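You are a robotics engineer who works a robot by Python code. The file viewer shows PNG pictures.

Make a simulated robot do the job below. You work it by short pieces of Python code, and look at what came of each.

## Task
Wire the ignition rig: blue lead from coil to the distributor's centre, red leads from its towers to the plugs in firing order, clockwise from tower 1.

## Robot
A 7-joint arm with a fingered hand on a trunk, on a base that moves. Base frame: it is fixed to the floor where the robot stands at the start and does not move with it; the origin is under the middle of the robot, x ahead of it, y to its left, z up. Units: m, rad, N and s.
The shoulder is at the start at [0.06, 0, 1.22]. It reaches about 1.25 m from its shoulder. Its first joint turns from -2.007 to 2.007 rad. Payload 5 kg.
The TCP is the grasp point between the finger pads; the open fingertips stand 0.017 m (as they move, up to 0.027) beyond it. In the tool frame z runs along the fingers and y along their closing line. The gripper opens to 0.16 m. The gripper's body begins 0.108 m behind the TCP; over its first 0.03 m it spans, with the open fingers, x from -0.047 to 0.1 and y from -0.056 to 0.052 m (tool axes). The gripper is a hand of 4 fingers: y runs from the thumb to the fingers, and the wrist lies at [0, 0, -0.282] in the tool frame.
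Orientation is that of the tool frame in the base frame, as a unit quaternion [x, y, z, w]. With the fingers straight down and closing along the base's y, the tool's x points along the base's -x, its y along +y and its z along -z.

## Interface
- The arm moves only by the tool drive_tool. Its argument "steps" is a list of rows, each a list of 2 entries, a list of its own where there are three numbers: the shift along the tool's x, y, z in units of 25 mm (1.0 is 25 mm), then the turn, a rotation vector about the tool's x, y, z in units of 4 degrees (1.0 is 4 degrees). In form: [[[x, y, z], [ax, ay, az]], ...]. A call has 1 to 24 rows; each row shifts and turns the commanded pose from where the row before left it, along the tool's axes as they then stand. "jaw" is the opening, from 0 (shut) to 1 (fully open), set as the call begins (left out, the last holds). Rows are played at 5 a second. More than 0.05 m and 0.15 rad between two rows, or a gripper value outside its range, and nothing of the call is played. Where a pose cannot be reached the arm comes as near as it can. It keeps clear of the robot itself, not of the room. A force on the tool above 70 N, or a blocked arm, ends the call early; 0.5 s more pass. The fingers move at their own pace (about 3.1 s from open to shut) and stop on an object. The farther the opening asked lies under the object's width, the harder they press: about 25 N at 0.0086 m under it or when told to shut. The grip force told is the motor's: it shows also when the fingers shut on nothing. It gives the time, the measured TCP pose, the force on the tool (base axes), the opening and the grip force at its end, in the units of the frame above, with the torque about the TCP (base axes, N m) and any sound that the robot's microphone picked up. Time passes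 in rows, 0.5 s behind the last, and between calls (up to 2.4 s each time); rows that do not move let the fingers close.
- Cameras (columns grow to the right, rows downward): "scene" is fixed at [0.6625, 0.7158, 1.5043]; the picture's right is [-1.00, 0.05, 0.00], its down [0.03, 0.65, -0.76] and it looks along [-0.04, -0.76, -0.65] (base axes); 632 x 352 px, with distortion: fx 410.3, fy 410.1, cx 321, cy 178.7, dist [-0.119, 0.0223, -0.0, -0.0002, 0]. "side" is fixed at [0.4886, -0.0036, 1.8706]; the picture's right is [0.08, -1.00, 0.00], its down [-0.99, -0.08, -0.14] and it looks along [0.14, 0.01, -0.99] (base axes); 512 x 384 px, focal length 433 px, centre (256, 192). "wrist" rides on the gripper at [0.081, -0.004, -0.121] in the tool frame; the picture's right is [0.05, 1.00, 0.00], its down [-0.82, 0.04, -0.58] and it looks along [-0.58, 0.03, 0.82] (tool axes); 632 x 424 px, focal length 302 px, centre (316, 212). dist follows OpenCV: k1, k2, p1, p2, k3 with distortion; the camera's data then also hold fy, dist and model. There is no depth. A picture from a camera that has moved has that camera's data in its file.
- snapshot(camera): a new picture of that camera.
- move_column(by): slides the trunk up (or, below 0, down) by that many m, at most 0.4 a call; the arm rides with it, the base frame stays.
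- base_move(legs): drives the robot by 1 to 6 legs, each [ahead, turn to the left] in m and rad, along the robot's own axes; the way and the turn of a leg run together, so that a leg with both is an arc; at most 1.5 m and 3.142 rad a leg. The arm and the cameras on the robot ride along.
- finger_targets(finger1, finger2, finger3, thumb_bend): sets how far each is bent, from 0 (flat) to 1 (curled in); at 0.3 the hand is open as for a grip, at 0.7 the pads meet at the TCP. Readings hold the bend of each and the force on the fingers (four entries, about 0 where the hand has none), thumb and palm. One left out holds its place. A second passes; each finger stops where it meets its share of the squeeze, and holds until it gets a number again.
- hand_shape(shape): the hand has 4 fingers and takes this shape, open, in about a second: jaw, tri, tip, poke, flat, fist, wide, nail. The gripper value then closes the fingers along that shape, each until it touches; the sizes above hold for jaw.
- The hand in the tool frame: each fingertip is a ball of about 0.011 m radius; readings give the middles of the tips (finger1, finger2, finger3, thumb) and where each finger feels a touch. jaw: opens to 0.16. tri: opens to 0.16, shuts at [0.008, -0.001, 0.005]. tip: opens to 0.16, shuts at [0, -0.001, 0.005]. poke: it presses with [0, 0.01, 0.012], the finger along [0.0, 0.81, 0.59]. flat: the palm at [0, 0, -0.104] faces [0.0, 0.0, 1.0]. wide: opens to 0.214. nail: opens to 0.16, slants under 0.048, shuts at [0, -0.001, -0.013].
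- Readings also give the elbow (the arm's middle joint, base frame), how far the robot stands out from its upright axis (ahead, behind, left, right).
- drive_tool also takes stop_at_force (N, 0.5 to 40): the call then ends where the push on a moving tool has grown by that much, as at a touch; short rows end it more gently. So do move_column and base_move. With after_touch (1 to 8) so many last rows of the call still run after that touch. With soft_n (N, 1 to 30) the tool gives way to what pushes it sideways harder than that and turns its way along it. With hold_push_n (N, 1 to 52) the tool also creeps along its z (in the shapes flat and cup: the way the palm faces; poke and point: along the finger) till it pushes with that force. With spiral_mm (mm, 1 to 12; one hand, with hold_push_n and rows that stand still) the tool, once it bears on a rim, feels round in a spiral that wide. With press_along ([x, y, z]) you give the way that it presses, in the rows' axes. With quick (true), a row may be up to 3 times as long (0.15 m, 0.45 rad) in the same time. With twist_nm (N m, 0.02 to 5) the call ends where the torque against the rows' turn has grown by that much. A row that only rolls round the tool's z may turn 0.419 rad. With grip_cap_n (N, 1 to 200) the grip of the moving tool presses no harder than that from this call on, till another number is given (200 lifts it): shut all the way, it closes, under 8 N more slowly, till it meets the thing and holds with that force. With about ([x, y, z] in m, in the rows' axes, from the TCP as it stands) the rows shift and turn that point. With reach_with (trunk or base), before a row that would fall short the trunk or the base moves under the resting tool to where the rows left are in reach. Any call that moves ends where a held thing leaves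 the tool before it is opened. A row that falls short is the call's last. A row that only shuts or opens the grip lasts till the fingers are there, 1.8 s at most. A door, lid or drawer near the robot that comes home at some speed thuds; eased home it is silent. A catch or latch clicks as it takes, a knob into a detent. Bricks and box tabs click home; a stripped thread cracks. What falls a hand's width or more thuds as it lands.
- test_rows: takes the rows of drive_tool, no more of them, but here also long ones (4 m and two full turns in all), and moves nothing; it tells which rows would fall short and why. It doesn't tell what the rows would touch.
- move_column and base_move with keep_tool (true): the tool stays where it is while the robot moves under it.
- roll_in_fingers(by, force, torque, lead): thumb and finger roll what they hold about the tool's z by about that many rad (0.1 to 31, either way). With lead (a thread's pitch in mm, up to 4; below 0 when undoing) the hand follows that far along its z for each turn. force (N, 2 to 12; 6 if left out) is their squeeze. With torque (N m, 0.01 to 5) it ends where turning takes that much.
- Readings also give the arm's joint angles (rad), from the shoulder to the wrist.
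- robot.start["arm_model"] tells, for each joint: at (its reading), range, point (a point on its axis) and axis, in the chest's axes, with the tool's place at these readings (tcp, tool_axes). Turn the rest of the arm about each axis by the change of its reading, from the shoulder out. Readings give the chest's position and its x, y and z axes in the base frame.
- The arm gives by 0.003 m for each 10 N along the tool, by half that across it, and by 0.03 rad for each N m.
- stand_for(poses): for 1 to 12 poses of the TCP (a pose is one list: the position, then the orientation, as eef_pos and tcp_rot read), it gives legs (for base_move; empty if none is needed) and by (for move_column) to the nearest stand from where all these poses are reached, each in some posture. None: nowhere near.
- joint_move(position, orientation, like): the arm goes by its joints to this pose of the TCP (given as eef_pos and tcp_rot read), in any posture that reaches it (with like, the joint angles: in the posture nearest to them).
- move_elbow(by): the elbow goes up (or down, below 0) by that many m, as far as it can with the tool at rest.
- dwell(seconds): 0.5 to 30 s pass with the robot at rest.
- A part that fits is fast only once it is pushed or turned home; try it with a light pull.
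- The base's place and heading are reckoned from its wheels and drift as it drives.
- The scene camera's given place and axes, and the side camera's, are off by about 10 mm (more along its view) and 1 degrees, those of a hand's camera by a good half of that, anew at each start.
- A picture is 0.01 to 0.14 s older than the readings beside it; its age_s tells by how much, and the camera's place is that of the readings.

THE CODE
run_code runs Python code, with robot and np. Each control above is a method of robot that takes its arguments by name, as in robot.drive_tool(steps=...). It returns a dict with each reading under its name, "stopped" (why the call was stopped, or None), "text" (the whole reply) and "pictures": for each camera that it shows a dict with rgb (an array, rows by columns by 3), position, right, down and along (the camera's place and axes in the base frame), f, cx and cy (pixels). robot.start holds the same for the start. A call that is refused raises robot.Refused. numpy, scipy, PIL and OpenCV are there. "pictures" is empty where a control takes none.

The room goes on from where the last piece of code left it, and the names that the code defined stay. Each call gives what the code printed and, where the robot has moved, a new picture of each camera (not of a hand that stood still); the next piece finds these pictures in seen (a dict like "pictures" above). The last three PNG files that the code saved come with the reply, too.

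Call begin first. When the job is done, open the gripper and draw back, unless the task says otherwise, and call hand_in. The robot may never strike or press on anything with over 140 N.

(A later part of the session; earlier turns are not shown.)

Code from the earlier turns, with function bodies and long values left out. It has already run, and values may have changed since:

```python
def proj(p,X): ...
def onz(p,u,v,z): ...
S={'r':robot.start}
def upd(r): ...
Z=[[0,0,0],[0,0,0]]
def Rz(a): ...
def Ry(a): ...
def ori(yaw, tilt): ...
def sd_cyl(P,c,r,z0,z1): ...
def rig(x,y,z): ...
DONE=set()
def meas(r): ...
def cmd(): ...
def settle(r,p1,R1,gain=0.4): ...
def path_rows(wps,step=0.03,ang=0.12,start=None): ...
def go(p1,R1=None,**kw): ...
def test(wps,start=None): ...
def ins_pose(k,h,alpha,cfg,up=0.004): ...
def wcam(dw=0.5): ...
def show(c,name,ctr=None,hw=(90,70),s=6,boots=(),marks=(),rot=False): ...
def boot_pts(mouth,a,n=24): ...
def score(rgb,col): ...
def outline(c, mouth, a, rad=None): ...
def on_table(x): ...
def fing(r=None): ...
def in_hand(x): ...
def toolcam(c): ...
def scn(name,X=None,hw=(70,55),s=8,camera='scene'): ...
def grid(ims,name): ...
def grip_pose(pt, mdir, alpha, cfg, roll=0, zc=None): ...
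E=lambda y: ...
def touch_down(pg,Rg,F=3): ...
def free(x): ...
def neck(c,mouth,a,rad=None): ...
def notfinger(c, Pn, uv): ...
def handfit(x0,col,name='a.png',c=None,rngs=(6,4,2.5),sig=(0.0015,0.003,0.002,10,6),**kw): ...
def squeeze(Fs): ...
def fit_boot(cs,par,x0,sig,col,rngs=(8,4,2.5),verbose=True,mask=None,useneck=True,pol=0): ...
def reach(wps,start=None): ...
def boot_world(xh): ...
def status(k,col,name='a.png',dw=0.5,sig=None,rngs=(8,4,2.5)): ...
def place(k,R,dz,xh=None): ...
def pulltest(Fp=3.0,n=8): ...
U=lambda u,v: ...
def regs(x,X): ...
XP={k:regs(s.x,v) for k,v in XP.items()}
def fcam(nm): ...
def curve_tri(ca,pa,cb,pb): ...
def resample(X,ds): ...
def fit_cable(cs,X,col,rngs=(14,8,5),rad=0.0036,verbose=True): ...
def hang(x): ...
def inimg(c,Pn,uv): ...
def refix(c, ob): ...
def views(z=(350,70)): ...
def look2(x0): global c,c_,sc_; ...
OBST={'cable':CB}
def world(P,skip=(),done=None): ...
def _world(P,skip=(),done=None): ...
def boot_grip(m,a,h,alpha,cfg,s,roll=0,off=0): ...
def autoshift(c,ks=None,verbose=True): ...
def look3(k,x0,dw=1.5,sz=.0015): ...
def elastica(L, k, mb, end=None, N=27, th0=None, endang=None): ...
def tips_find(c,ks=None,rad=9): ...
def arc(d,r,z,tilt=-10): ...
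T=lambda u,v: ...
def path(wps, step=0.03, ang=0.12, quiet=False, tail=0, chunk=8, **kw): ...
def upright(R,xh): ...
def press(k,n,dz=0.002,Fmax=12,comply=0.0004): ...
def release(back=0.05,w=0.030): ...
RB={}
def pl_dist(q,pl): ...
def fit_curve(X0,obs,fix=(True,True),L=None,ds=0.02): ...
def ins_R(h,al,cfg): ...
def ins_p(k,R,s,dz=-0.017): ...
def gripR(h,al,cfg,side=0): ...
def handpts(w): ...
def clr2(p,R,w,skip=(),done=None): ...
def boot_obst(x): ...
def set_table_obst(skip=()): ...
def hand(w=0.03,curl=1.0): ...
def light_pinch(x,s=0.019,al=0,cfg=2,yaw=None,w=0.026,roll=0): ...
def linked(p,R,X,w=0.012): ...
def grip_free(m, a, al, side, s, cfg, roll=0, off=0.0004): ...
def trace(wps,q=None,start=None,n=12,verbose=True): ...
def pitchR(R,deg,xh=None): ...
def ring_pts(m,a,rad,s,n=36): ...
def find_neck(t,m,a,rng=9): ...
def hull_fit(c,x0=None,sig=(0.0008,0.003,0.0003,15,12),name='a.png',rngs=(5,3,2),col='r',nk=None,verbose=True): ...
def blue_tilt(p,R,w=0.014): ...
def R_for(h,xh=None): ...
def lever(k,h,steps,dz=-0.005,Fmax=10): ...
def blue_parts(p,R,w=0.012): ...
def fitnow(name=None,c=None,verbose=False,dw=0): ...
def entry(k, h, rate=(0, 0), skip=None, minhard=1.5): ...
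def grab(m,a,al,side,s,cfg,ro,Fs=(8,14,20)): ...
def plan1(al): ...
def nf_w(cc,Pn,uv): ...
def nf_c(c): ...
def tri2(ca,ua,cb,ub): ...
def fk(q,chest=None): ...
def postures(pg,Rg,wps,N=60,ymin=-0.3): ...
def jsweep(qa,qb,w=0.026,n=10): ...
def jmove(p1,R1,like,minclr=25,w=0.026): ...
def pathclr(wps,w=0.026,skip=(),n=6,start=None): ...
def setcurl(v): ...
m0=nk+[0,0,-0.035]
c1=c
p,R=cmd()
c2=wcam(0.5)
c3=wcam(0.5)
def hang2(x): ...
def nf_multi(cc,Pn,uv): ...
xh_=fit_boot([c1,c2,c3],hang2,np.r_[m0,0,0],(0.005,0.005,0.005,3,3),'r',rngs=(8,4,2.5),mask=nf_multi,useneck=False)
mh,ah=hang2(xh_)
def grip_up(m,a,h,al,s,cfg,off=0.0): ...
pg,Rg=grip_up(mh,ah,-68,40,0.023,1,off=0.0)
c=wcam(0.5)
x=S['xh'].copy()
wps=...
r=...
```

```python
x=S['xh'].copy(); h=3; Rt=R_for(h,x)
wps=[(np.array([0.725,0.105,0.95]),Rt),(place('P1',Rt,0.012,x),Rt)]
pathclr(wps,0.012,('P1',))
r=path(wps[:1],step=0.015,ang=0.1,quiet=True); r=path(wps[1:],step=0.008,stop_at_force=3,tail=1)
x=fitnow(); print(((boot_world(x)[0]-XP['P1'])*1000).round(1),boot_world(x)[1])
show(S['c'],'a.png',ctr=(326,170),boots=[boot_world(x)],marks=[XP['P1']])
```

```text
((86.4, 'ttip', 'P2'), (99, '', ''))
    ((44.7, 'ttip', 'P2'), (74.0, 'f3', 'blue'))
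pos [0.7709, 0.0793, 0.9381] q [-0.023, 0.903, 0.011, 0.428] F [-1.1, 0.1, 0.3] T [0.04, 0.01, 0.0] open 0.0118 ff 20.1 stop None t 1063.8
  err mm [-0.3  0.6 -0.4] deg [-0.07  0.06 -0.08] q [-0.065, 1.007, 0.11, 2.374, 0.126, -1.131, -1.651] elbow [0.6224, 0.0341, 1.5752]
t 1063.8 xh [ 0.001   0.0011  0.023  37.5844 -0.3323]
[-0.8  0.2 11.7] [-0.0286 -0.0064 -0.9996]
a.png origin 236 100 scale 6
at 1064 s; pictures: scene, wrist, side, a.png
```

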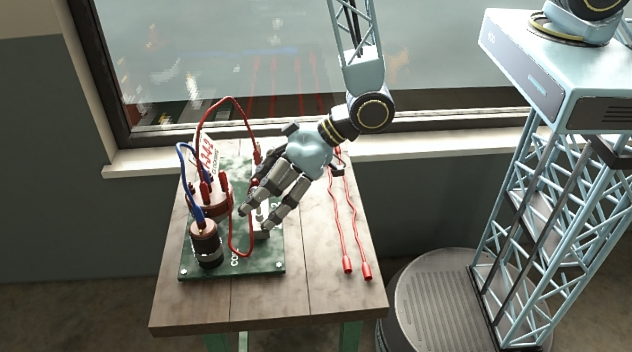

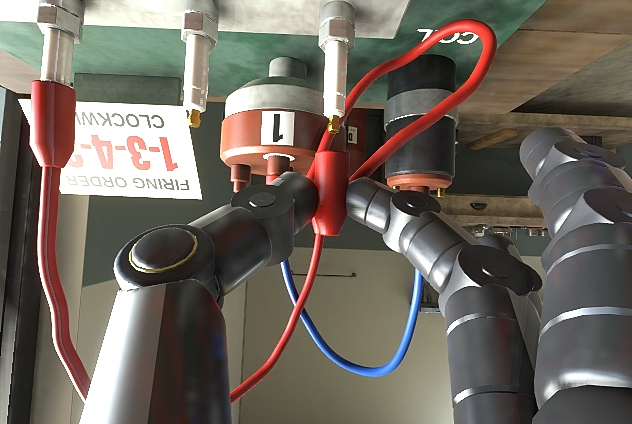

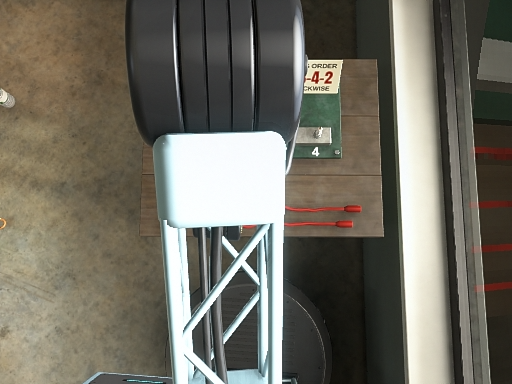

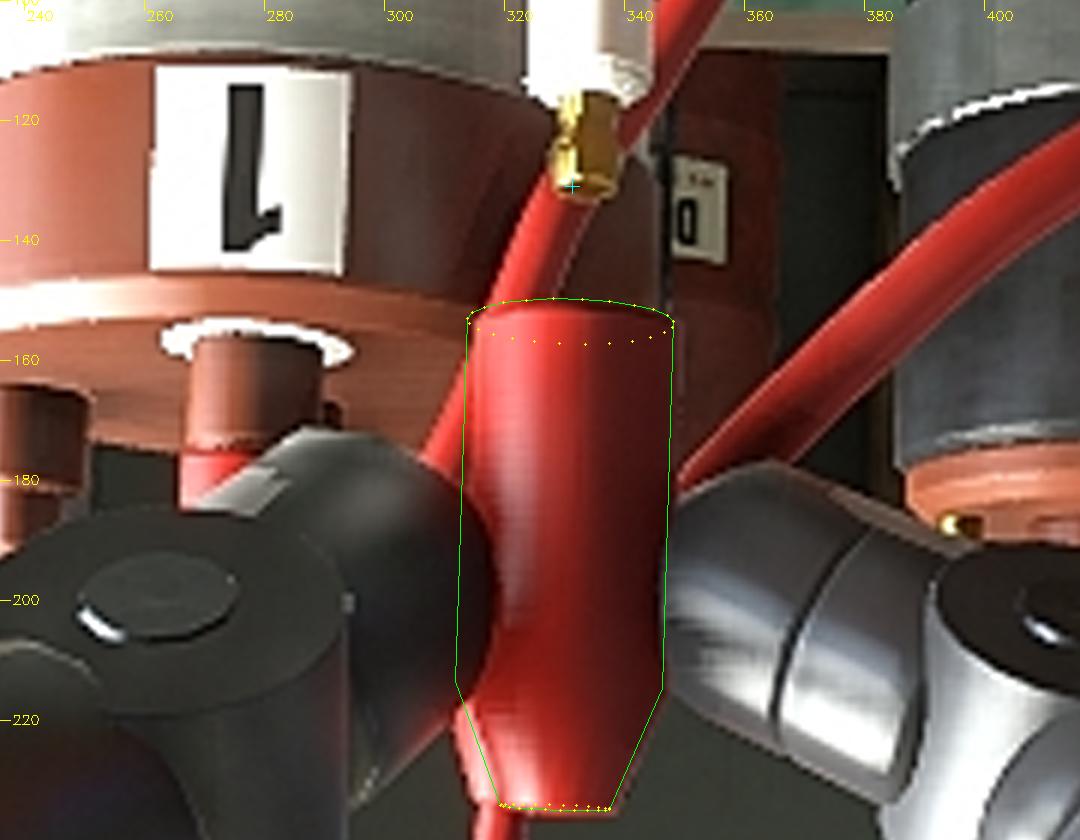

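```python
XP['P1']=XP['P1']+[0,0.0008,0]
x=S['xh'].copy(); Rt=R_for(h,x)
r=path([(place('P1',Rt,0.003,x),Rt),(place('P1',Rt,-0.005,x),Rt)],step=0.003,stop_at_force=3,tail=2)
x=fitnow(); print(((boot_world(x)[0]-XP['P1'])*1000).round(1),r.get('mean force'))
show(S['c'],'a.png',ctr=(326,180),boots=[boot_world(x)],marks=[XP['P1']])
if not r['stopped']:
    sn=press('P1',9,0.002,Fmax=13); fing()
    if sn: pulltest()
    c=wcam(0); show(c,'b.png',ctr=(326,180))
```

```text
pos [0.7718, 0.0791, 0.9216] q [-0.022, 0.897, 0.014, 0.441] F [-0.8, -0.4, 0.9] T [0.07, 0.0, 0.06] open 0.0118 ff 19.7 stop None t 1065.6
  err mm [ 0.6 -0.3  0.1] deg [-0.01  0.05 -0.03] q [-0.068, 1.066, 0.103, 2.353, 0.11, -1.196, -1.639] elbow [0.6349, 0.0368, 1.5465]
t 1065.6 xh [ 0.0011  0.0009  0.0229 35.3008  0.5639]
[-0.6 -0.1 -4.9] [-0.28, 0.19, 0.32]
a.png origin 236 110 scale 6
depth -6.9 z 0.9197 F [-0.5, -0.1, 0.58] open 0.0118 None
depth -8.9 z 0.9184 F [0.0, -0.68, 2.3] open 0.0118 None
depth -10.9 z 0.9166 F [0.36, -0.74, 3.95] open 0.0118 None
depth -12.9 z 0.9157 F [0.08, -0.06, 6.56] open 0.0118 None
depth -14.9 z 0.9152 F [0.12, -1.01, 8.07] open 0.0118 None
depth -16.9 z 0.9142 F [0.08, -0.62, 11.21] open 0.0119 None
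  >> ['heard: snap']
depth -18.9 z 0.912 F [-0.79, 0.32, 8.7] open 0.0119 None
  tips [0.0, 0.0171, 0.0065] [-0.0004, -0.0161, 0.0032] ff [0.0, 18.1, 0.0, 0.0, 19.3, 0.0] touch [None, [-0.0005, 0.0083, 0.0055], None, [0.0008, -0.007, 0.0041]] mF [-0.79, 0.32, 8.7] open 0.0119 grip 20.0
  up 3.0 z 0.9124 F [0.04, -0.24, 0.98]
  up 1.5 z 0.9132 F [-1.24, -0.19, -5.87]
b.png origin 236 110 scale 6
at 1077 s; pictures: scene, wrist, side, a.png, b.png
```

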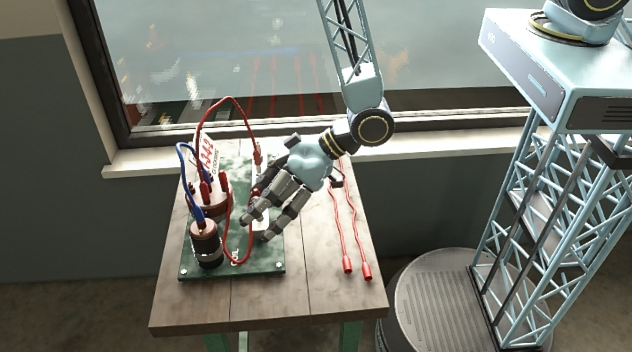

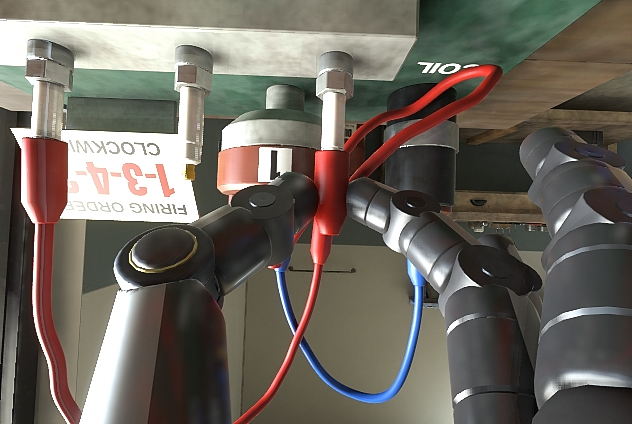

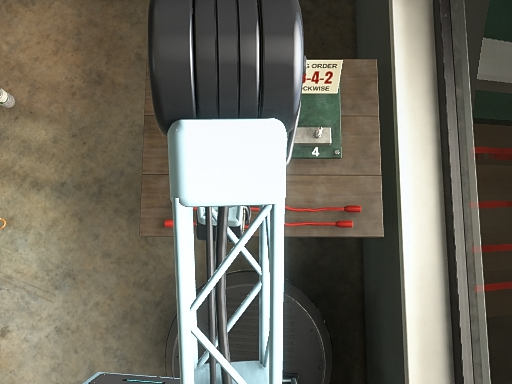

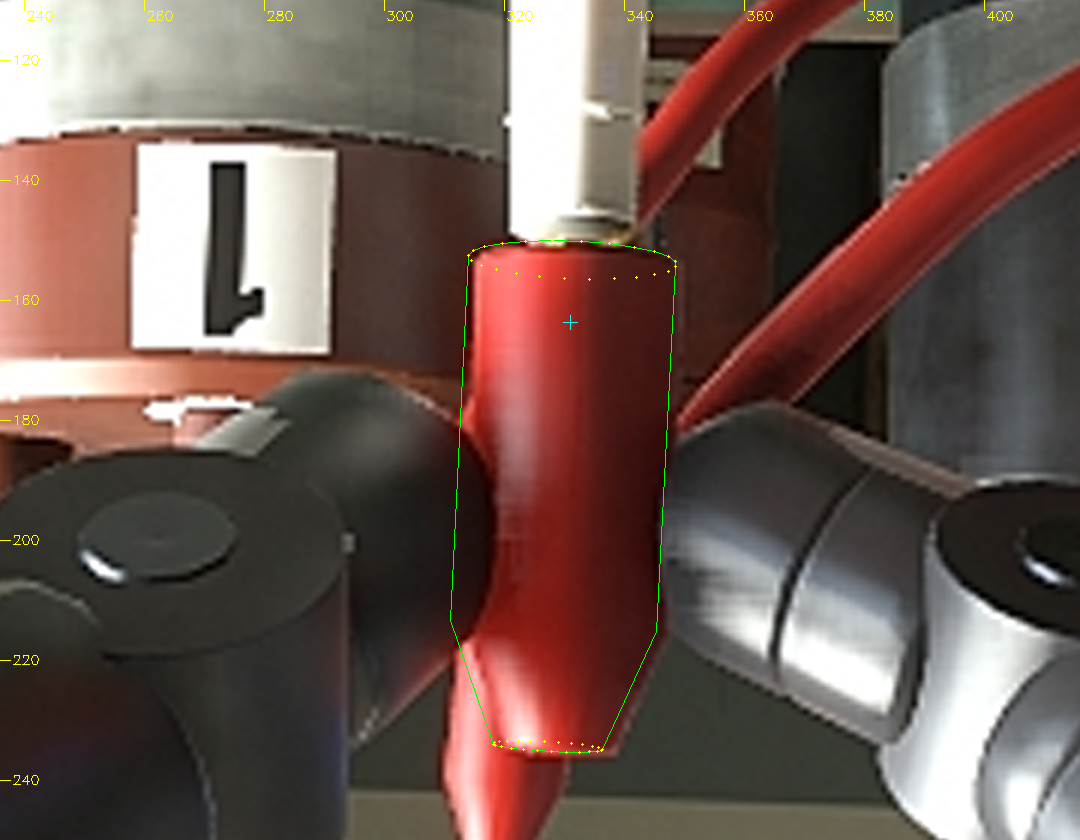

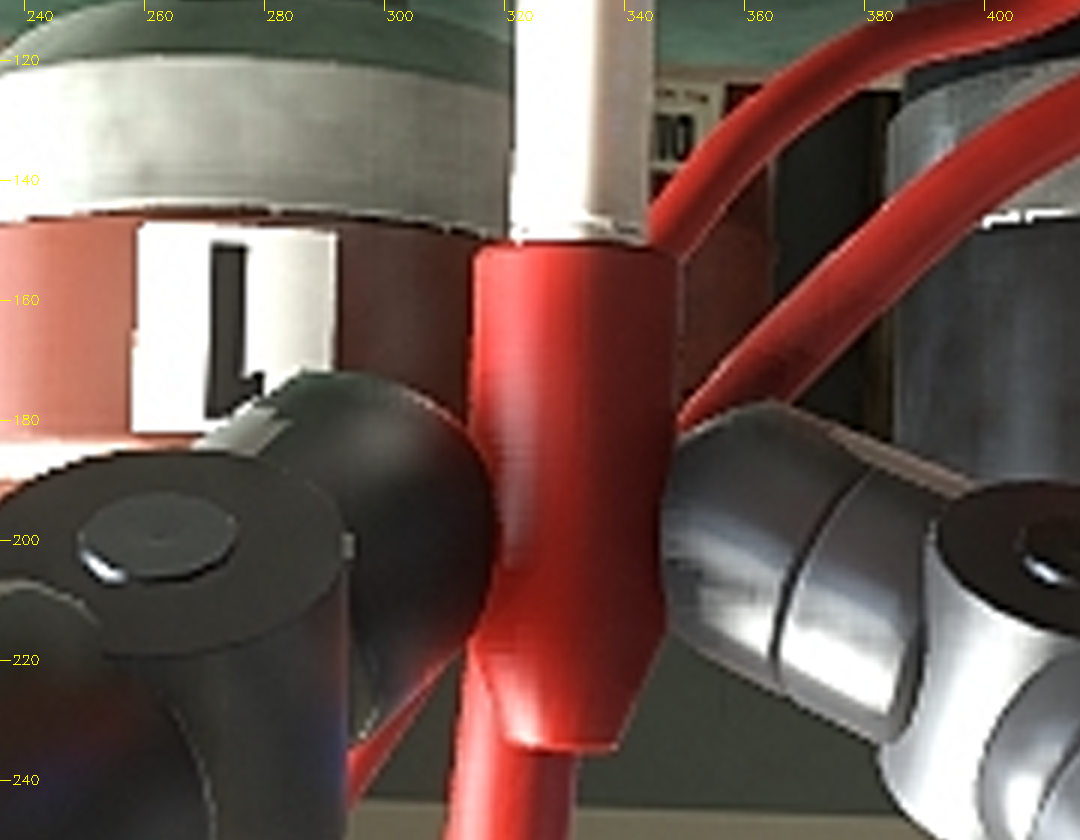

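```python
DONE.add('P1'); release(0.05,0.028)
p,R=cmd()
wps=[(np.array([0.72,0.10,0.99]),ori(0,35)),(np.array([0.64,0.26,0.97]),ori(-60,15))]
trace(wps); pathclr(wps,0.03)
if reach(wps): r=path(wps)
sd=fcam('side'); sc2=fcam('scene')
show(sd,'a.png',ctr=(262,140),hw=(135,110),s=4); show(sc2,'b.png',ctr=(260,200),hw=(130,115),s=4)
```

```text
tips [0.0, 0.0253, 0.0061] [-0.0001, -0.0263, 0.0039] ff [0.1, 0.0, 0.0, 0.0, 0.0, 0.0] touch None mF [-1.72, 0.01, 2.14] open 0.0286 grip 0.1
pos [0.7329, 0.0766, 0.9414] q [-0.023, 0.897, 0.014, 0.441] F [0.5, -0.9, -1.0] T [0.0, 0.02, 0.02] open 0.0278 ff 0.0 stop None t 1082.3
  err mm [1.  0.8 0.8] deg [-0.05  0.03  0.09] q [-0.07, 1.038, 0.108, 2.454, 0.115, -1.269, -1.632] elbow [0.6304, 0.0332, 1.5581]
   [0.72 0.1  0.99] q [-0.12  0.75  0.14  2.44  0.34 -0.68 -1.71] elbow [0.55 0.05 1.68] err 0.0
   [0.64 0.26 0.97] q [-0.45  0.78  0.24  2.13  2.12 -0.51 -2.08] elbow [0.52 0.17 1.67] err 0.0
    ((33.6, 'ttip', 'P1'), (99, '', ''))
    ((67.2, 'ttip', 'P1'), (99, '', ''))
pos [0.641, 0.2594, 0.9709] q [0.496, 0.858, -0.067, 0.113] F [-0.7, -0.2, -0.1] T [-0.03, 0.0, 0.0] open 0.0278 ff 0.0 stop None t 1085.9
  err mm [ 1.  -0.6  0.9] deg [-0.17  0.09 -0.09] q [-0.424, 0.775, 0.265, 2.128, 2.103, -0.525, -2.066] elbow [0.5213, 0.1675, 1.6719]
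a.png origin 127 30 scale 4
b.png origin 130 85 scale 4
at 1086 s; pictures: scene, wrist, side, a.png, b.png
```

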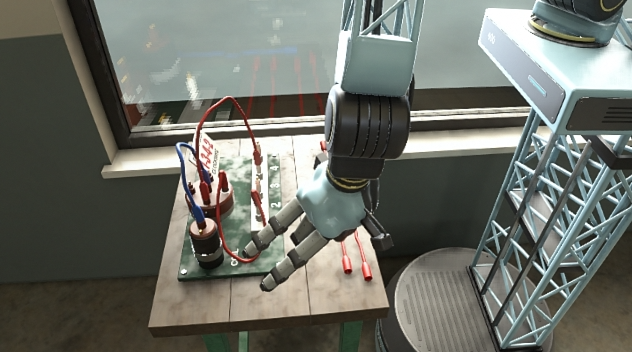

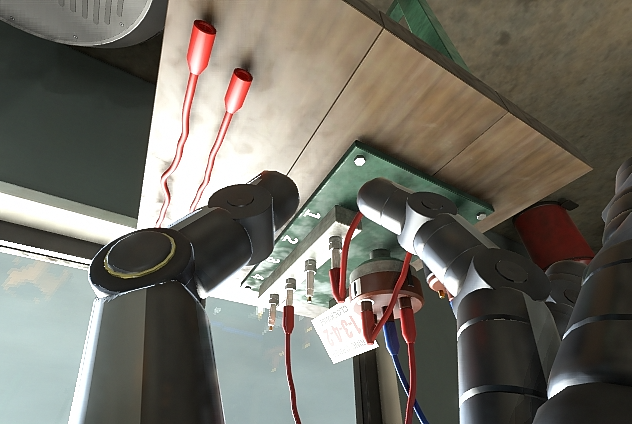

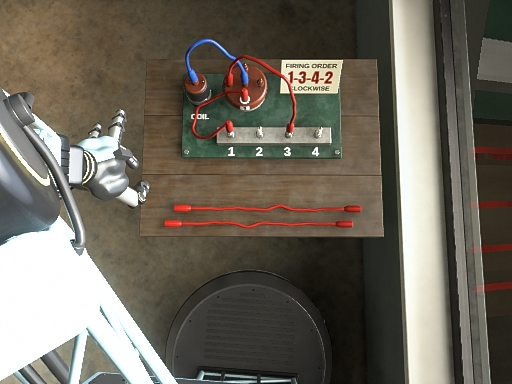

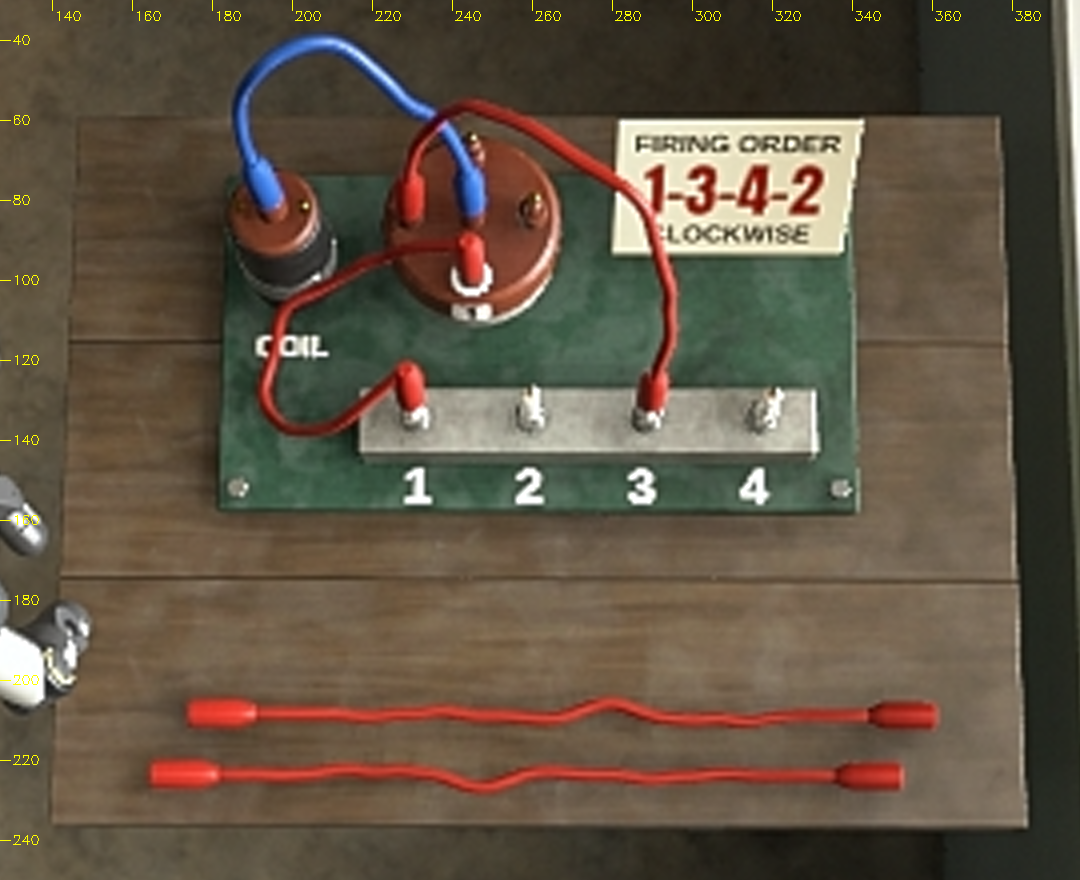

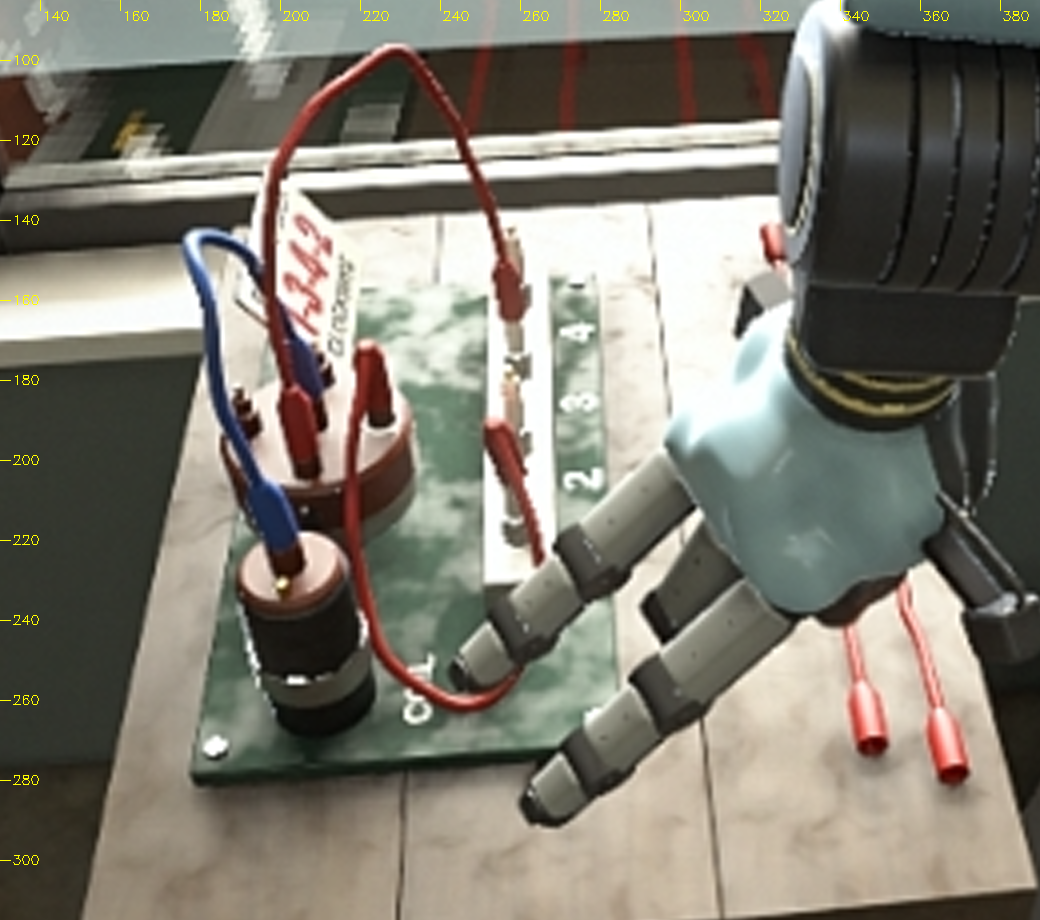

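```python
c=wcam(0)
X0_=[XP['T1']+[0,0,0.023],[0.845,0.10,0.90],[0.83,0.16,0.84],[0.79,0.19,0.815],[0.765,0.15,0.84],XP['P1']+[0,0,0.023]]
Xr1=fit_curve(X0_,[(sd,[(236,91),(222,95),(208,101),(198,108),(194,120),(193,130),(198,137),(208,137),(218,131)]),(sc2,[(219,185),(218,205),(219,225),(224,245),(235,259),(248,263),(258,257),(264,224),(261,208)])],L=0.385)
OBST['r1']=resample(Xr1,0.006); print(Xr1.round(3)[::3]); print(list(OBST), OBST['r2'][::6].round(3), OBST['blue'][::6].round(3))
setcurl(1)
def scan(k,hs,als,cfgs=(1,2),s=0.022,w=0.012):
    S0=S['cfg']
    for cfg in cfgs:
        S['cfg']=cfg
        for al in als:
            xt=np.array([0,0,s,al,0]); row=[]
            for h_ in hs:
                R_=R_for(h_,xt); hd_,sf=clr2(place(k,R_,-0.018,xt),R_,w,(k,)); row.append('%4d:%3d/%3d'%(h_,hd_[0],sf[0]))
            print(k,'cfg',cfg,'al',al,' '.join(row))
    S['cfg']=S0
scan('P2',(-45,-30,-15,0,15,30,45),(20,30,40,50))
scan('TR',(30,45,60,75,90,105,120),(20,30,40,50))
DONE|={'P2','TR'}
scan('P4',(-30,-15,0,15,30,45,60,90),(20,35,50))
scan('TF',(105,120,135,150,165,180,195,210),(30,45,60))
DONE-={'P2','TR'}
```

```text
len 0.386 [np.float64(0.3), np.float64(0.3)]
[[0.847 0.051 0.953]
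 [0.857 0.09  0.907]
 [0.853 0.135 0.866]
 [0.829 0.174 0.827]
 [0.776 0.172 0.821]
 [0.76  0.134 0.864]
 [0.77  0.095 0.91 ]]
['blue', 'r2', 'r1'] [[ 0.88   0.089  0.953]
 [ 0.883  0.08   0.975]
 [ 0.883  0.076  0.998]
 [ 0.883  0.068  1.021]
 [ 0.881  0.058  1.043]
 [ 0.876  0.048  1.063]
 [ 0.866  0.035  1.08 ]
 [ 0.852  0.018  1.089]
 [ 0.839 -0.002  1.09 ]
 [ 0.829 -0.024  1.088]
 [ 0.82  -0.041  1.075]
 [ 0.814 -0.05   1.054]
 [ 0.807 -0.055  1.032]
 [ 0.801 -0.059  1.009]
 [ 0.796 -0.061  0.986]
 [ 0.793 -0.062  0.962]
 [ 0.789 -0.061  0.939]] [[0.883 0.052 0.961]
 [0.886 0.057 0.984]
 [0.888 0.065 1.007]
 [0.885 0.076 1.028]
 [0.886 0.088 1.048]
 [0.892 0.102 1.066]
 [0.895 0.123 1.076]
 [0.888 0.144 1.068]
 [0.885 0.159 1.051]
 [0.885 0.169 1.029]
 [0.883 0.173 1.006]
 [0.88  0.174 0.982]]
P2 cfg 1 al 20  -45:-11/-12  -30: -8/ -9  -15:  1/ -7    0:  1/-12   15:  8/  8   30: -6/ -1   45:-19/-16
P2 cfg 1 al 30  -45:-13/-10  -30: -9/-11  -15:  2/ -7    0:  1/ -9   15:  6/  6   30: -6/ -3   45:-19/-19
P2 cfg 1 al 40  -45: -9/-13  -30: -9/ -5  -15:  3/ -9    0:  2/ -7   15:  4/  5   30: -9/ -5   45:-13/-16
P2 cfg 1 al 50  -45:-15/-11  -30: -3/ -5  -15:  1/-12    0:  3/ -5   15:  2/  4   30: -8/ -7   45: -4/-13
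P2 cfg 2 al 20  -45:-14/-13  -30:-12/-10  -15:  2/  7    0:  4/  5   15: -7/ -1   30: -3/ -2   45:-14/-12
P2 cfg 2 al 30  -45:-16/ -7  -30:-14/-10  -15:  2/  4    0:  3/  3   15: -4/ -3   30: -2/ -6   45:-17/-15
P2 cfg 2 al 40  -45: -7/  0  -30:-13/ -5  -15:  0/  3    0:  1/  0   15: -2/ -7   30: -4/-12   45: -9/-14
P2 cfg 2 al 50  -45:  1/  8  -30: -8/  0  -15: -2/  4    0:  2/ -2   15: -1/-11   30: -3/-14   45: -1/ -7
TR cfg 1 al 20   30: -8/-14   45:-14/ -8   60: -6/-13   75:  2/  4   90: -4/  3  105:-12/ -4  120: -9/ -8
TR cfg 1 al 30   30: -9/-13   45:-13/-12   60:  6/-13   75:  2/  2   90:  0/  2  105:-10/ -8  120: -5/ -3
TR cfg 1 al 40   30: -7/-13   45:-14/-12   60:  7/-10   75:  2/ -4   90:  3/  2  105:-10/ -9  120: -2/  1
TR cfg 1 al 50   30: -9/-13   45:-13/-24   60:  5/-10   75:  4/ -7   90:  8/  5  105: -8/ -8  120:  1/  1
TR cfg 2 al 20   30:-12/-13   45:-12/ -7   60:-10/-10   75:-14/  2   90: -7/ 24  105:  0/ 29  120:  1/ 26
TR cfg 2 al 30   30: -7/-12   45:-11/-13   60:-13/ -9   75: -5/ -1   90:  5/ 21  105: 14/ 30  120:  9/ 27
TR cfg 2 al 40   30: -7/-11   45:-12/-12   60: -8/ -7   75:  1/ -8   90: 15/ 14  105: 14/ 30  120:  9/ 27
TR cfg 2 al 50   30:-11/-14   45: -9/-24   60: -8/-10   75:  7/ -9   90: 17/  7  105: 15/ 16  120: 10/ 19
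P4 cfg 1 al 20  -30: -8/ -6  -15: -3/  3    0: -1/  5   15:  9/ 12   30: 21/ 23   45: 37/ 40   60: 39/ 47   90: 47/ 55
P4 cfg 1 al 35  -30:-11/ -8  -15: -6/  0    0:  1/  2   15:  6/  9   30: 17/ 19   45: 32/ 35   60: 39/ 48   90: 48/ 56
P4 cfg 1 al 50  -30: -4/-13  -15: -8/ -8    0:  4/ -1   15:  2/  6   30: 13/ 17   45: 28/ 32   60: 40/ 50   90: 49/ 58
P4 cfg 2 al 20  -30:-12/-10  -15:  1/  6    0: 16/ 21   15: 27/ 34   30: 33/ 41   45: 35/ 43   60: 24/ 45   90:-12/ 55
P4 cfg 2 al 35  -30:-16/-12  -15:  0/  3    0: 14/ 18   15: 26/ 30   30: 33/ 39   45: 35/ 44   60: 31/ 47   90:-10/ 56
P4 cfg 2 al 50  -30: -8/-17  -15: -3/ -1    0: 11/ 13   15: 23/ 26   30: 32/ 37   45: 36/ 44   60: 28/ 48   90: -4/ 57
TF cfg 1 al 30  105:-14/  9  120: -9/ 18  135:  0/ 22  150: -4/ 25  165:-12/ 28  180: -6/ 28  195: 13/ 25  210:  8/ 20
TF cfg 1 al 45  105:-12/  6  120: -8/ 15  135: -1/ 21  150:  6/ 25  165: -7/ 29  180: -4/ 29  195: 15/ 24  210:  9/ 18
TF cfg 1 al 60  105: -6/  4  120:-12/ 12  135: -2/ 19  150:  4/ 24  165: -2/ 29  180: -3/ 28  195: 16/ 22  210: 10/ 13
TF cfg 2 al 30  105:-16/ 11  120: -7/ 16  135:  1/ 20  150:  5/ 24  165: 11/ 27  180: 11/ 16  195: -7/ -6  210:-23/ -3
TF cfg 2 al 45  105:-17/  8  120: -9/ 14  135:  1/ 19  150:  6/ 23  165: 12/ 27  180:  5/ 11  195:-13/-12  210:-18/  5
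TF cfg 2 al 60  105: -9/  2  120:-14/ 10  135: -3/ 17  150:  6/ 19  165: 13/ 19  180:  0/  7  195:-15/-11  210:-14/ 13
at 1086 s; pictures: none, as the robot has not moved
```

```python
print({k:np.round(v,3) for k,v in RB.items()})
S['cfg']=1
for md,mo_ in ((-90,(0.62,-0.385,0.795)),(-110,(0.58,-0.38,0.795)),(-135,(0.535,-0.335,0.80))):
    a_=Rz(md)@Ry(12)@np.array([1.,0,0]); pg,Rg=grip_free(np.array(mo_),a_,35,0,0.023,1,0)
    xt=np.array([0,0,0.023,30,0]); Rt=R_for(15,xt)
    wpsT=[(pg+[0.02,0.03,0.06],Rg),(np.array([0.66,-0.18,0.93]),ori(35,-5)),(np.array([0.715,-0.03,0.96]),ori(15,45)),(place('P2',Rt,0.01,xt),Rt),(place('P2',Rt,-0.018,xt),Rt)]
    sols=postures(pg,Rg,wpsT,N=30,ymin=-0.34); print(md,len(sols))
    for s_ in sols[::2]:
        if s_[0]<2: print('  ',*s_)
```

```text
{'1L': array([ 0.699,  0.076, 93.   ]), '2L': array([ 0.646,  0.219, 91.846]), '3L': array([ 0.589,  0.207, 93.553]), '2R': array([  0.66 ,  -0.237, -89.097]), '3R': array([  0.618,  -0.248, -88.333]), '4L': array([ 0.55 ,  0.226, 93.305]), '4R': array([  0.578,  -0.228, -87.   ])}
-90 25
   0.2 [ 0.18  1.17 -0.36  2.04 -2.86  0.17 -0.59] [ 0.64 -0.1   1.5 ] [ 1.89  2.6   1.06  2.31 -2.86  0.95 -1.33] [ 0.14 -0.24  0.9 ]
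   0.2 [ 0.18  1.17 -0.36  2.04 -2.86  0.17 -0.58] [ 0.64 -0.1   1.5 ] [ 1.89  2.6   1.06  2.31 -2.86  0.95 -1.33] [ 0.14 -0.24  0.9 ]
   0.2 [ 0.32  1.13 -0.21  2.04 -2.35  0.25 -1.19] [ 0.62 -0.16  1.52] [-0.15  1.21 -0.26  2.31 -0.3  -1.46 -1.42] [0.66 0.06 1.48]
   0.2 [ 0.49  1.11 -0.04  2.04 -2.13  0.38 -1.51] [ 0.59 -0.22  1.53] [ 0.23  1.17  0.07  2.31 -0.38 -1.33 -1.79] [ 0.64 -0.11  1.5 ]
   0.2 [ 0.58  1.11  0.06  2.04 -2.08  0.45 -1.61] [ 0.57 -0.25  1.52] [ 0.11  1.17 -0.04  2.31 -0.36 -1.37 -1.67] [ 0.65 -0.05  1.5 ]
   0.2 [-0.18  1.39 -0.76  2.04 -1.03 -0.4  -2.14] [0.67 0.06 1.4 ] [ 0.24  1.17  0.08  2.31 -0.38 -1.33 -1.79] [ 0.64 -0.11  1.5 ]
   0.1 [ 0.02  1.24 -0.53  2.04 -0.57 -0.2  -2.77] [ 0.66 -0.03  1.47] [ 0.81  1.36  0.57  2.31 -0.38 -1.1  -2.4 ] [ 0.54 -0.34  1.41]
   0.2 [ 0.11  1.2  -0.44  2.04 -0.12 -0.17  3.  ] [ 0.65 -0.07  1.49] [ 1.32  1.86  0.95  2.31 -0.15 -0.88  3.  ] [ 0.33 -0.45  1.18]
   0.2 [ 0.28  1.14 -0.26  2.04  0.67 -0.22  2.11] [ 0.63 -0.14  1.51] [-0.09  1.19 -0.21  2.31  2.82  1.44  1.66] [0.66 0.04 1.49]
   0.2 [ 0.53  1.11  0.01  2.04  1.04 -0.41  1.58] [ 0.58 -0.23  1.53] [ 0.13  1.17 -0.02  2.31  2.78  1.37  1.45] [ 0.65 -0.06  1.5 ]
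   0.2 [ 0.83  1.16  0.33  2.04  1.11 -0.68  1.31] [ 0.51 -0.34  1.51] [ 1.34  1.88  0.96  2.31 -0.13 -0.87  2.96] [ 0.32 -0.45  1.17]
   0.2 [-0.2   1.41 -0.78  2.04  2.09  0.43  1.04] [0.67 0.07 1.39] [-0.2   1.22 -0.31  2.31  2.85  1.47  1.77] [0.66 0.08 1.48]
   0.2 [ 0.08  1.21 -0.47  2.04  2.86  0.17  0.04] [ 0.66 -0.06  1.48] [0.7  1.3  0.48 2.31 2.75 1.14 0.88] [ 0.57 -0.3   1.44]
-110 25
   0.2 [ 0.12  1.19 -0.43  2.02 -2.86  0.02 -0.22] [ 0.65 -0.08  1.49] [ 1.89  2.6   1.06  2.31 -2.86  0.95 -1.33] [ 0.14 -0.24  0.9 ]
   0.2 [ 0.12  1.19 -0.43  2.02 -2.86  0.02 -0.23] [ 0.65 -0.08  1.49] [ 1.89  2.6   1.06  2.31 -2.86  0.95 -1.33] [ 0.14 -0.24  0.9 ]
   0.2 [ 0.17  1.17 -0.37  2.02 -1.89  0.06 -1.23] [ 0.65 -0.1   1.5 ] [-0.21  1.23 -0.32  2.31 -0.29 -1.48 -1.36] [0.66 0.09 1.47]
   0.2 [ 0.69  1.13  0.18  2.02 -1.76  0.56 -1.65] [ 0.55 -0.29  1.52] [-0.    1.18 -0.13  2.31 -0.34 -1.41 -1.56] [ 0.66 -0.    1.49]
   0.2 [ 0.23  1.16 -0.32  2.02 -1.75  0.12 -1.4 ] [ 0.64 -0.12  1.51] [ 0.23  1.17  0.07  2.31 -0.37 -1.33 -1.78] [ 0.65 -0.1   1.5 ]
   0.2 [ 0.4   1.12 -0.13  2.02 -1.71  0.29 -1.54] [ 0.61 -0.19  1.52] [ 0.15  1.17 -0.    2.31 -0.36 -1.36 -1.7 ] [ 0.65 -0.07  1.5 ]
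   0.1 [ 0.06  1.22 -0.5   2.02 -1.28 -0.07 -1.77] [ 0.66 -0.05  1.48] [ 0.26  1.17  0.09  2.31 -0.38 -1.32 -1.81] [ 0.64 -0.12  1.5 ]
   0.1 [ 0.11  1.2  -0.44  2.02 -0.42 -0.02 -2.66] [ 0.65 -0.07  1.49] [ 0.81  1.36  0.57  2.31 -0.38 -1.09 -2.41] [ 0.54 -0.34  1.41]
   0.2 [ 0.12  1.2  -0.43  2.02 -0.08 -0.02 -3.  ] [ 0.65 -0.07  1.49] [ 1.18  1.68  0.86  2.31 -0.25 -0.93 -2.99] [ 0.4  -0.44  1.26]
   0.2 [ 0.14  1.19 -0.41  2.02  0.82 -0.03  2.37] [ 0.65 -0.08  1.49] [-0.05  1.19 -0.18  2.31  2.82  1.43  1.62] [0.66 0.02 1.49]
   0.1 [ 0.14  1.18 -0.41  2.02  0.98 -0.03  2.2 ] [ 0.65 -0.08  1.49] [-0.12  1.2  -0.24  2.31  2.83  1.45  1.7 ] [0.66 0.05 1.48]
   0.2 [ 0.43  1.12 -0.1   2.02  1.42 -0.31  1.6 ] [ 0.6  -0.2   1.52] [ 0.09  1.17 -0.05  2.31  2.79  1.38  1.49] [ 0.65 -0.04  1.5 ]
   0.2 [ 0.11  1.2  -0.44  2.02  2.86  0.02  0.34] [ 0.65 -0.07  1.49] [0.7  1.3  0.48 2.31 2.75 1.14 0.88] [ 0.57 -0.3   1.44]
-135 26
   0.2 [ 0.09  1.18 -0.43  2.04 -2.86 -0.16  0.2 ] [ 0.65 -0.06  1.5 ] [ 1.89  2.6   1.06  2.31 -2.86  0.95 -1.33] [ 0.14 -0.24  0.9 ]
   0.2 [ 0.09  1.18 -0.43  2.04 -2.86 -0.16  0.2 ] [ 0.65 -0.06  1.5 ] [ 1.89  2.6   1.06  2.31 -2.86  0.95 -1.33] [ 0.14 -0.24  0.9 ]
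   0.2 [-0.16  1.34 -0.71  2.04 -1.89 -0.39 -0.63] [0.67 0.05 1.43] [-0.2   1.22 -0.31  2.31 -0.29 -1.47 -1.37] [0.66 0.08 1.48]
   0.2 [ 0.56  1.1   0.07  2.04 -1.34  0.46 -1.54] [ 0.58 -0.24  1.53] [ 0.03  1.18 -0.11  2.31 -0.34 -1.4  -1.59] [ 0.66 -0.02  1.5 ]
   0.2 [ 0.49  1.1   0.    2.04 -1.27  0.4  -1.58] [ 0.59 -0.22  1.53] [ 0.07  1.17 -0.07  2.31 -0.35 -1.39 -1.63] [ 0.66 -0.04  1.5 ]
   0.2 [ 0.39  1.11 -0.11  2.04 -1.12  0.31 -1.68] [ 0.61 -0.18  1.53] [ 0.18  1.17  0.03  2.31 -0.37 -1.35 -1.74] [ 0.65 -0.08  1.5 ]
   0.2 [ 0.33  1.11 -0.17  2.04 -1.    0.26 -1.78] [ 0.62 -0.16  1.52] [ 0.27  1.18  0.1   2.31 -0.38 -1.32 -1.82] [ 0.64 -0.12  1.5 ]
   0.1 [ 0.28  1.12 -0.22  2.04 -0.86  0.22 -1.89] [ 0.63 -0.14  1.52] [ 0.36  1.19  0.18  2.31 -0.39 -1.28 -1.9 ] [ 0.63 -0.16  1.49]
   0.2 [ 0.15  1.16 -0.36  2.04 -0.18  0.16 -2.51] [ 0.65 -0.09  1.51] [ 0.83  1.38  0.59  2.31 -0.38 -1.08 -2.43] [ 0.53 -0.35  1.4 ]
   0.2 [ 0.09  1.19 -0.44  2.04  0.32  0.16 -2.98] [ 0.65 -0.06  1.49] [ 1.17  1.68  0.85  2.31 -0.25 -0.93 -2.97] [ 0.4  -0.44  1.26]
   0.2 [ 0.03  1.21 -0.5   2.04  0.66  0.19  3.  ] [ 0.66 -0.03  1.48] [ 1.32  1.86  0.95  2.31 -0.15 -0.88  3.  ] [ 0.33 -0.45  1.18]
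   0.2 [-0.1   1.29 -0.64  2.04  1.13  0.31  2.6 ] [0.67 0.02 1.45] [-0.12  1.2  -0.24  2.31  2.83  1.45  1.69] [0.66 0.05 1.48]
   0.2 [-0.16  1.34 -0.71  2.04  1.26  0.39  2.51] [0.67 0.05 1.43] [-0.19  1.22 -0.3   2.31  2.85  1.47  1.76] [0.66 0.08 1.48]
at 1086 s; pictures: none, as the robot has not moved
```

```python
setcurl(0); S['cfg']=1
m_,a_=on_table(RB['3R']); pg,Rg=grip_pose(m_-a_*0.021,RB['3R'][2],20,1); print(pg,clr2(pg,Rg,0.026))
r=jmove(pg+[0,0.03,0.13],Rg,[0.35,0.9,0,2.2,-2.0,0.35,-1.55],w=0.03)
if r:
    wps=[(pg-Rg[:,2]*0.045,Rg)]; trace(wps+[(pg,Rg),(pg+[0.005,-0.145,0],Rg)]); r=path(wps,jaw=0.026/0.16)
    c=wcam(0.5); xt_=fit_boot([c],on_table,RB['3R'],(0.004,0.004,6),'r',rngs=(8,4,2.5),mask=nf_c(c)); RB['3R']=xt_
    show(c,'a.png',ctr=proj(c,m_-a_*0.02),boots=[on_table(xt_)])
```

```text
[ 0.6167 -0.2256  0.8197] ((-0.6, 'ttip', 'table'), (99, '', ''))
[ 0.17  0.77 -0.06  2.32 -1.68  0.3  -1.71] 3.174637758815409e-05 (((32.7, 'ttip', 'P1'), array([0.73, 0.13, 0.95]), array([0.56, 0.05, 1.67])), np.float64(-0.07))
pos [0.6165, -0.1953, 0.9492] q [0.706, -0.686, 0.126, 0.12] F [0.0, 0.4, 0.1] T [0.02, -0.03, -0.02] open 0.0278 ff 0.2 stop None t 1094.4
[0.147, 0.77, -0.084, 2.321, -1.693, 0.284, -1.688] [0.5501, -0.062, 1.6696]
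   [ 0.62 -0.21  0.86] q [ 0.27  0.97  0.01  2.24 -2.02  0.38 -1.41] elbow [ 0.6  -0.12  1.59] err 0.2
   [ 0.62 -0.23  0.82] q [ 0.33  1.07  0.04  2.18 -2.11  0.42 -1.36] elbow [ 0.61 -0.15  1.55] err 0.2
   [ 0.62 -0.37  0.82] q [ 0.47  1.08 -0.1   2.03 -2.18  0.26 -1.5 ] elbow [ 0.59 -0.21  1.54] err 0.2
pos [0.6173, -0.2117, 0.8626] q [0.705, -0.687, 0.124, 0.122] F [0.5, -0.2, 0.4] T [0.02, -0.01, -0.01] open 0.0259 ff 0.1 stop None t 1095.4
  err mm [ 1.  -1.5  0.6] deg [-0.05  0.09 -0.2 ] q [0.255, 0.97, 0.003, 2.236, -2.002, 0.375, -1.41] elbow [0.602, -0.1138, 1.5887]
fit [  0.619   -0.2499 -86.1304] n [32] [11] med px 0.47
a.png origin 234 87 scale 6
at 1096 s; pictures: scene, wrist, side, a.png
```

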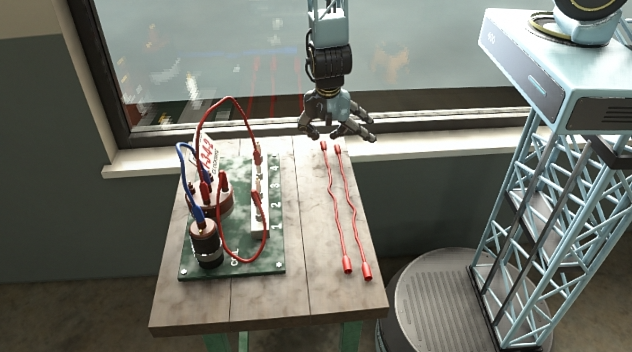

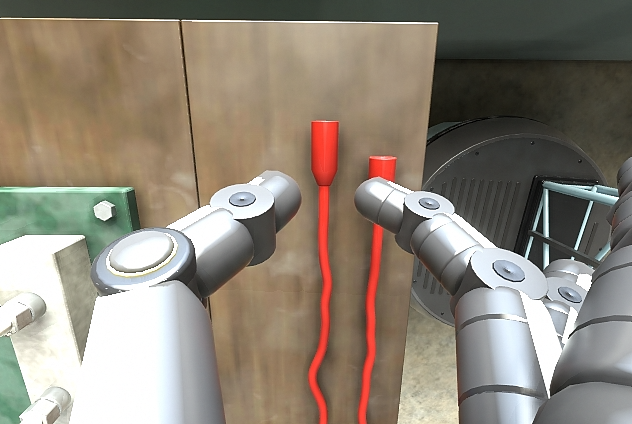

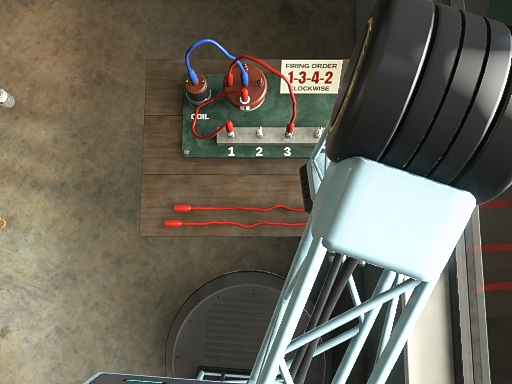

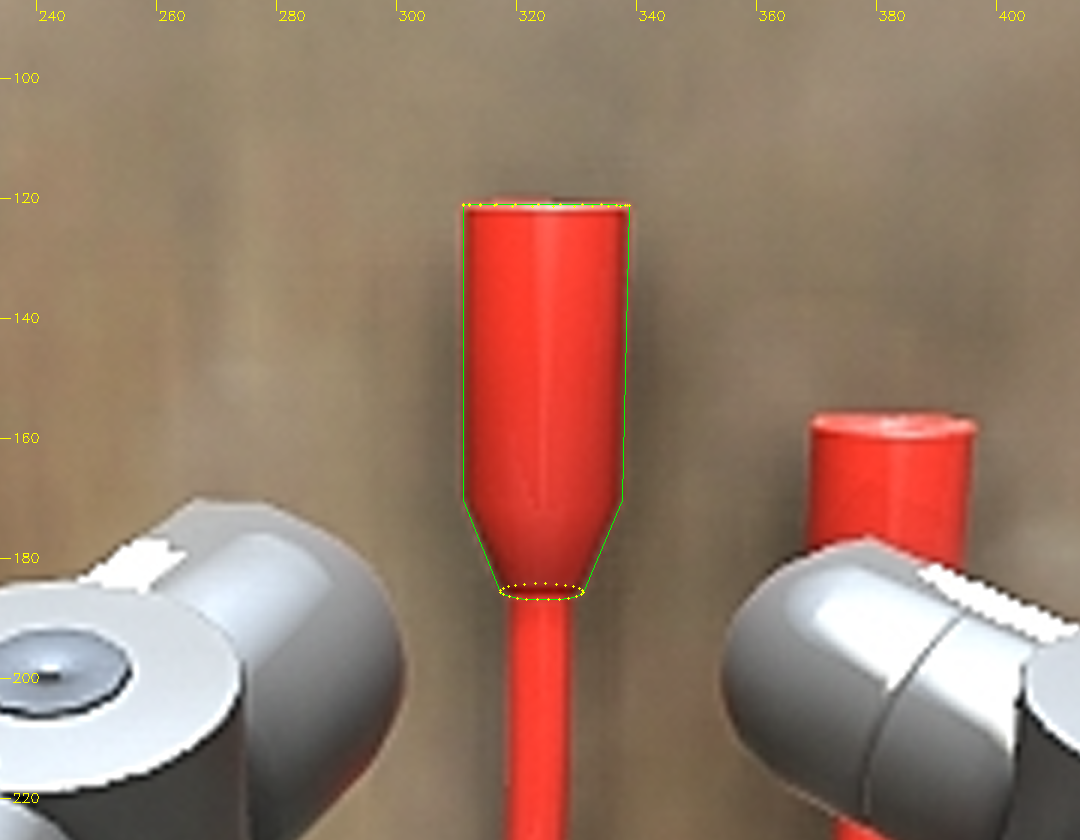

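```python
for u in (200,320,430): print(onz(c,u,20.5+(u-200)*0.008,0.80))
light_pinch(RB['3R']+[0.0005,0,0],s=0.012,al=15,cfg=1,w=0.022)
r=S['r']; gap=r['fingertips'][1][1]-r['fingertips'][3][1]; print('gap',gap)
c=wcam(0); show(c,'a.png')
```

```text
[ 0.6962 -0.301   0.8   ]
[ 0.6261 -0.3058  0.8   ]
[ 0.5614 -0.3101  0.8   ]
  >> ["stopped in row 6: the force on the tool changed by as much as was asked; the commanded pose now lies on the row's line, as far along as the tool got"]
touch dz mm 0.9 [None, None, None, [-0.0076, -0.0261, 0.0191]]
  tips [-0.0007, 0.016, 0.0065] [-0.0003, -0.0183, 0.0032] ff [0.0, 3.0, 0.1, 0.0, 3.0, 0.0] touch [None, [-0.0018, 0.0084, 0.0106], None, [-0.002, -0.0084, 0.0091]] mF [0.16, 0.09, 0.48] open 0.01 grip 3.2
gap 0.0324
a.png origin 236 130 scale 6
at 1104 s; pictures: scene, wrist, side, a.png
```

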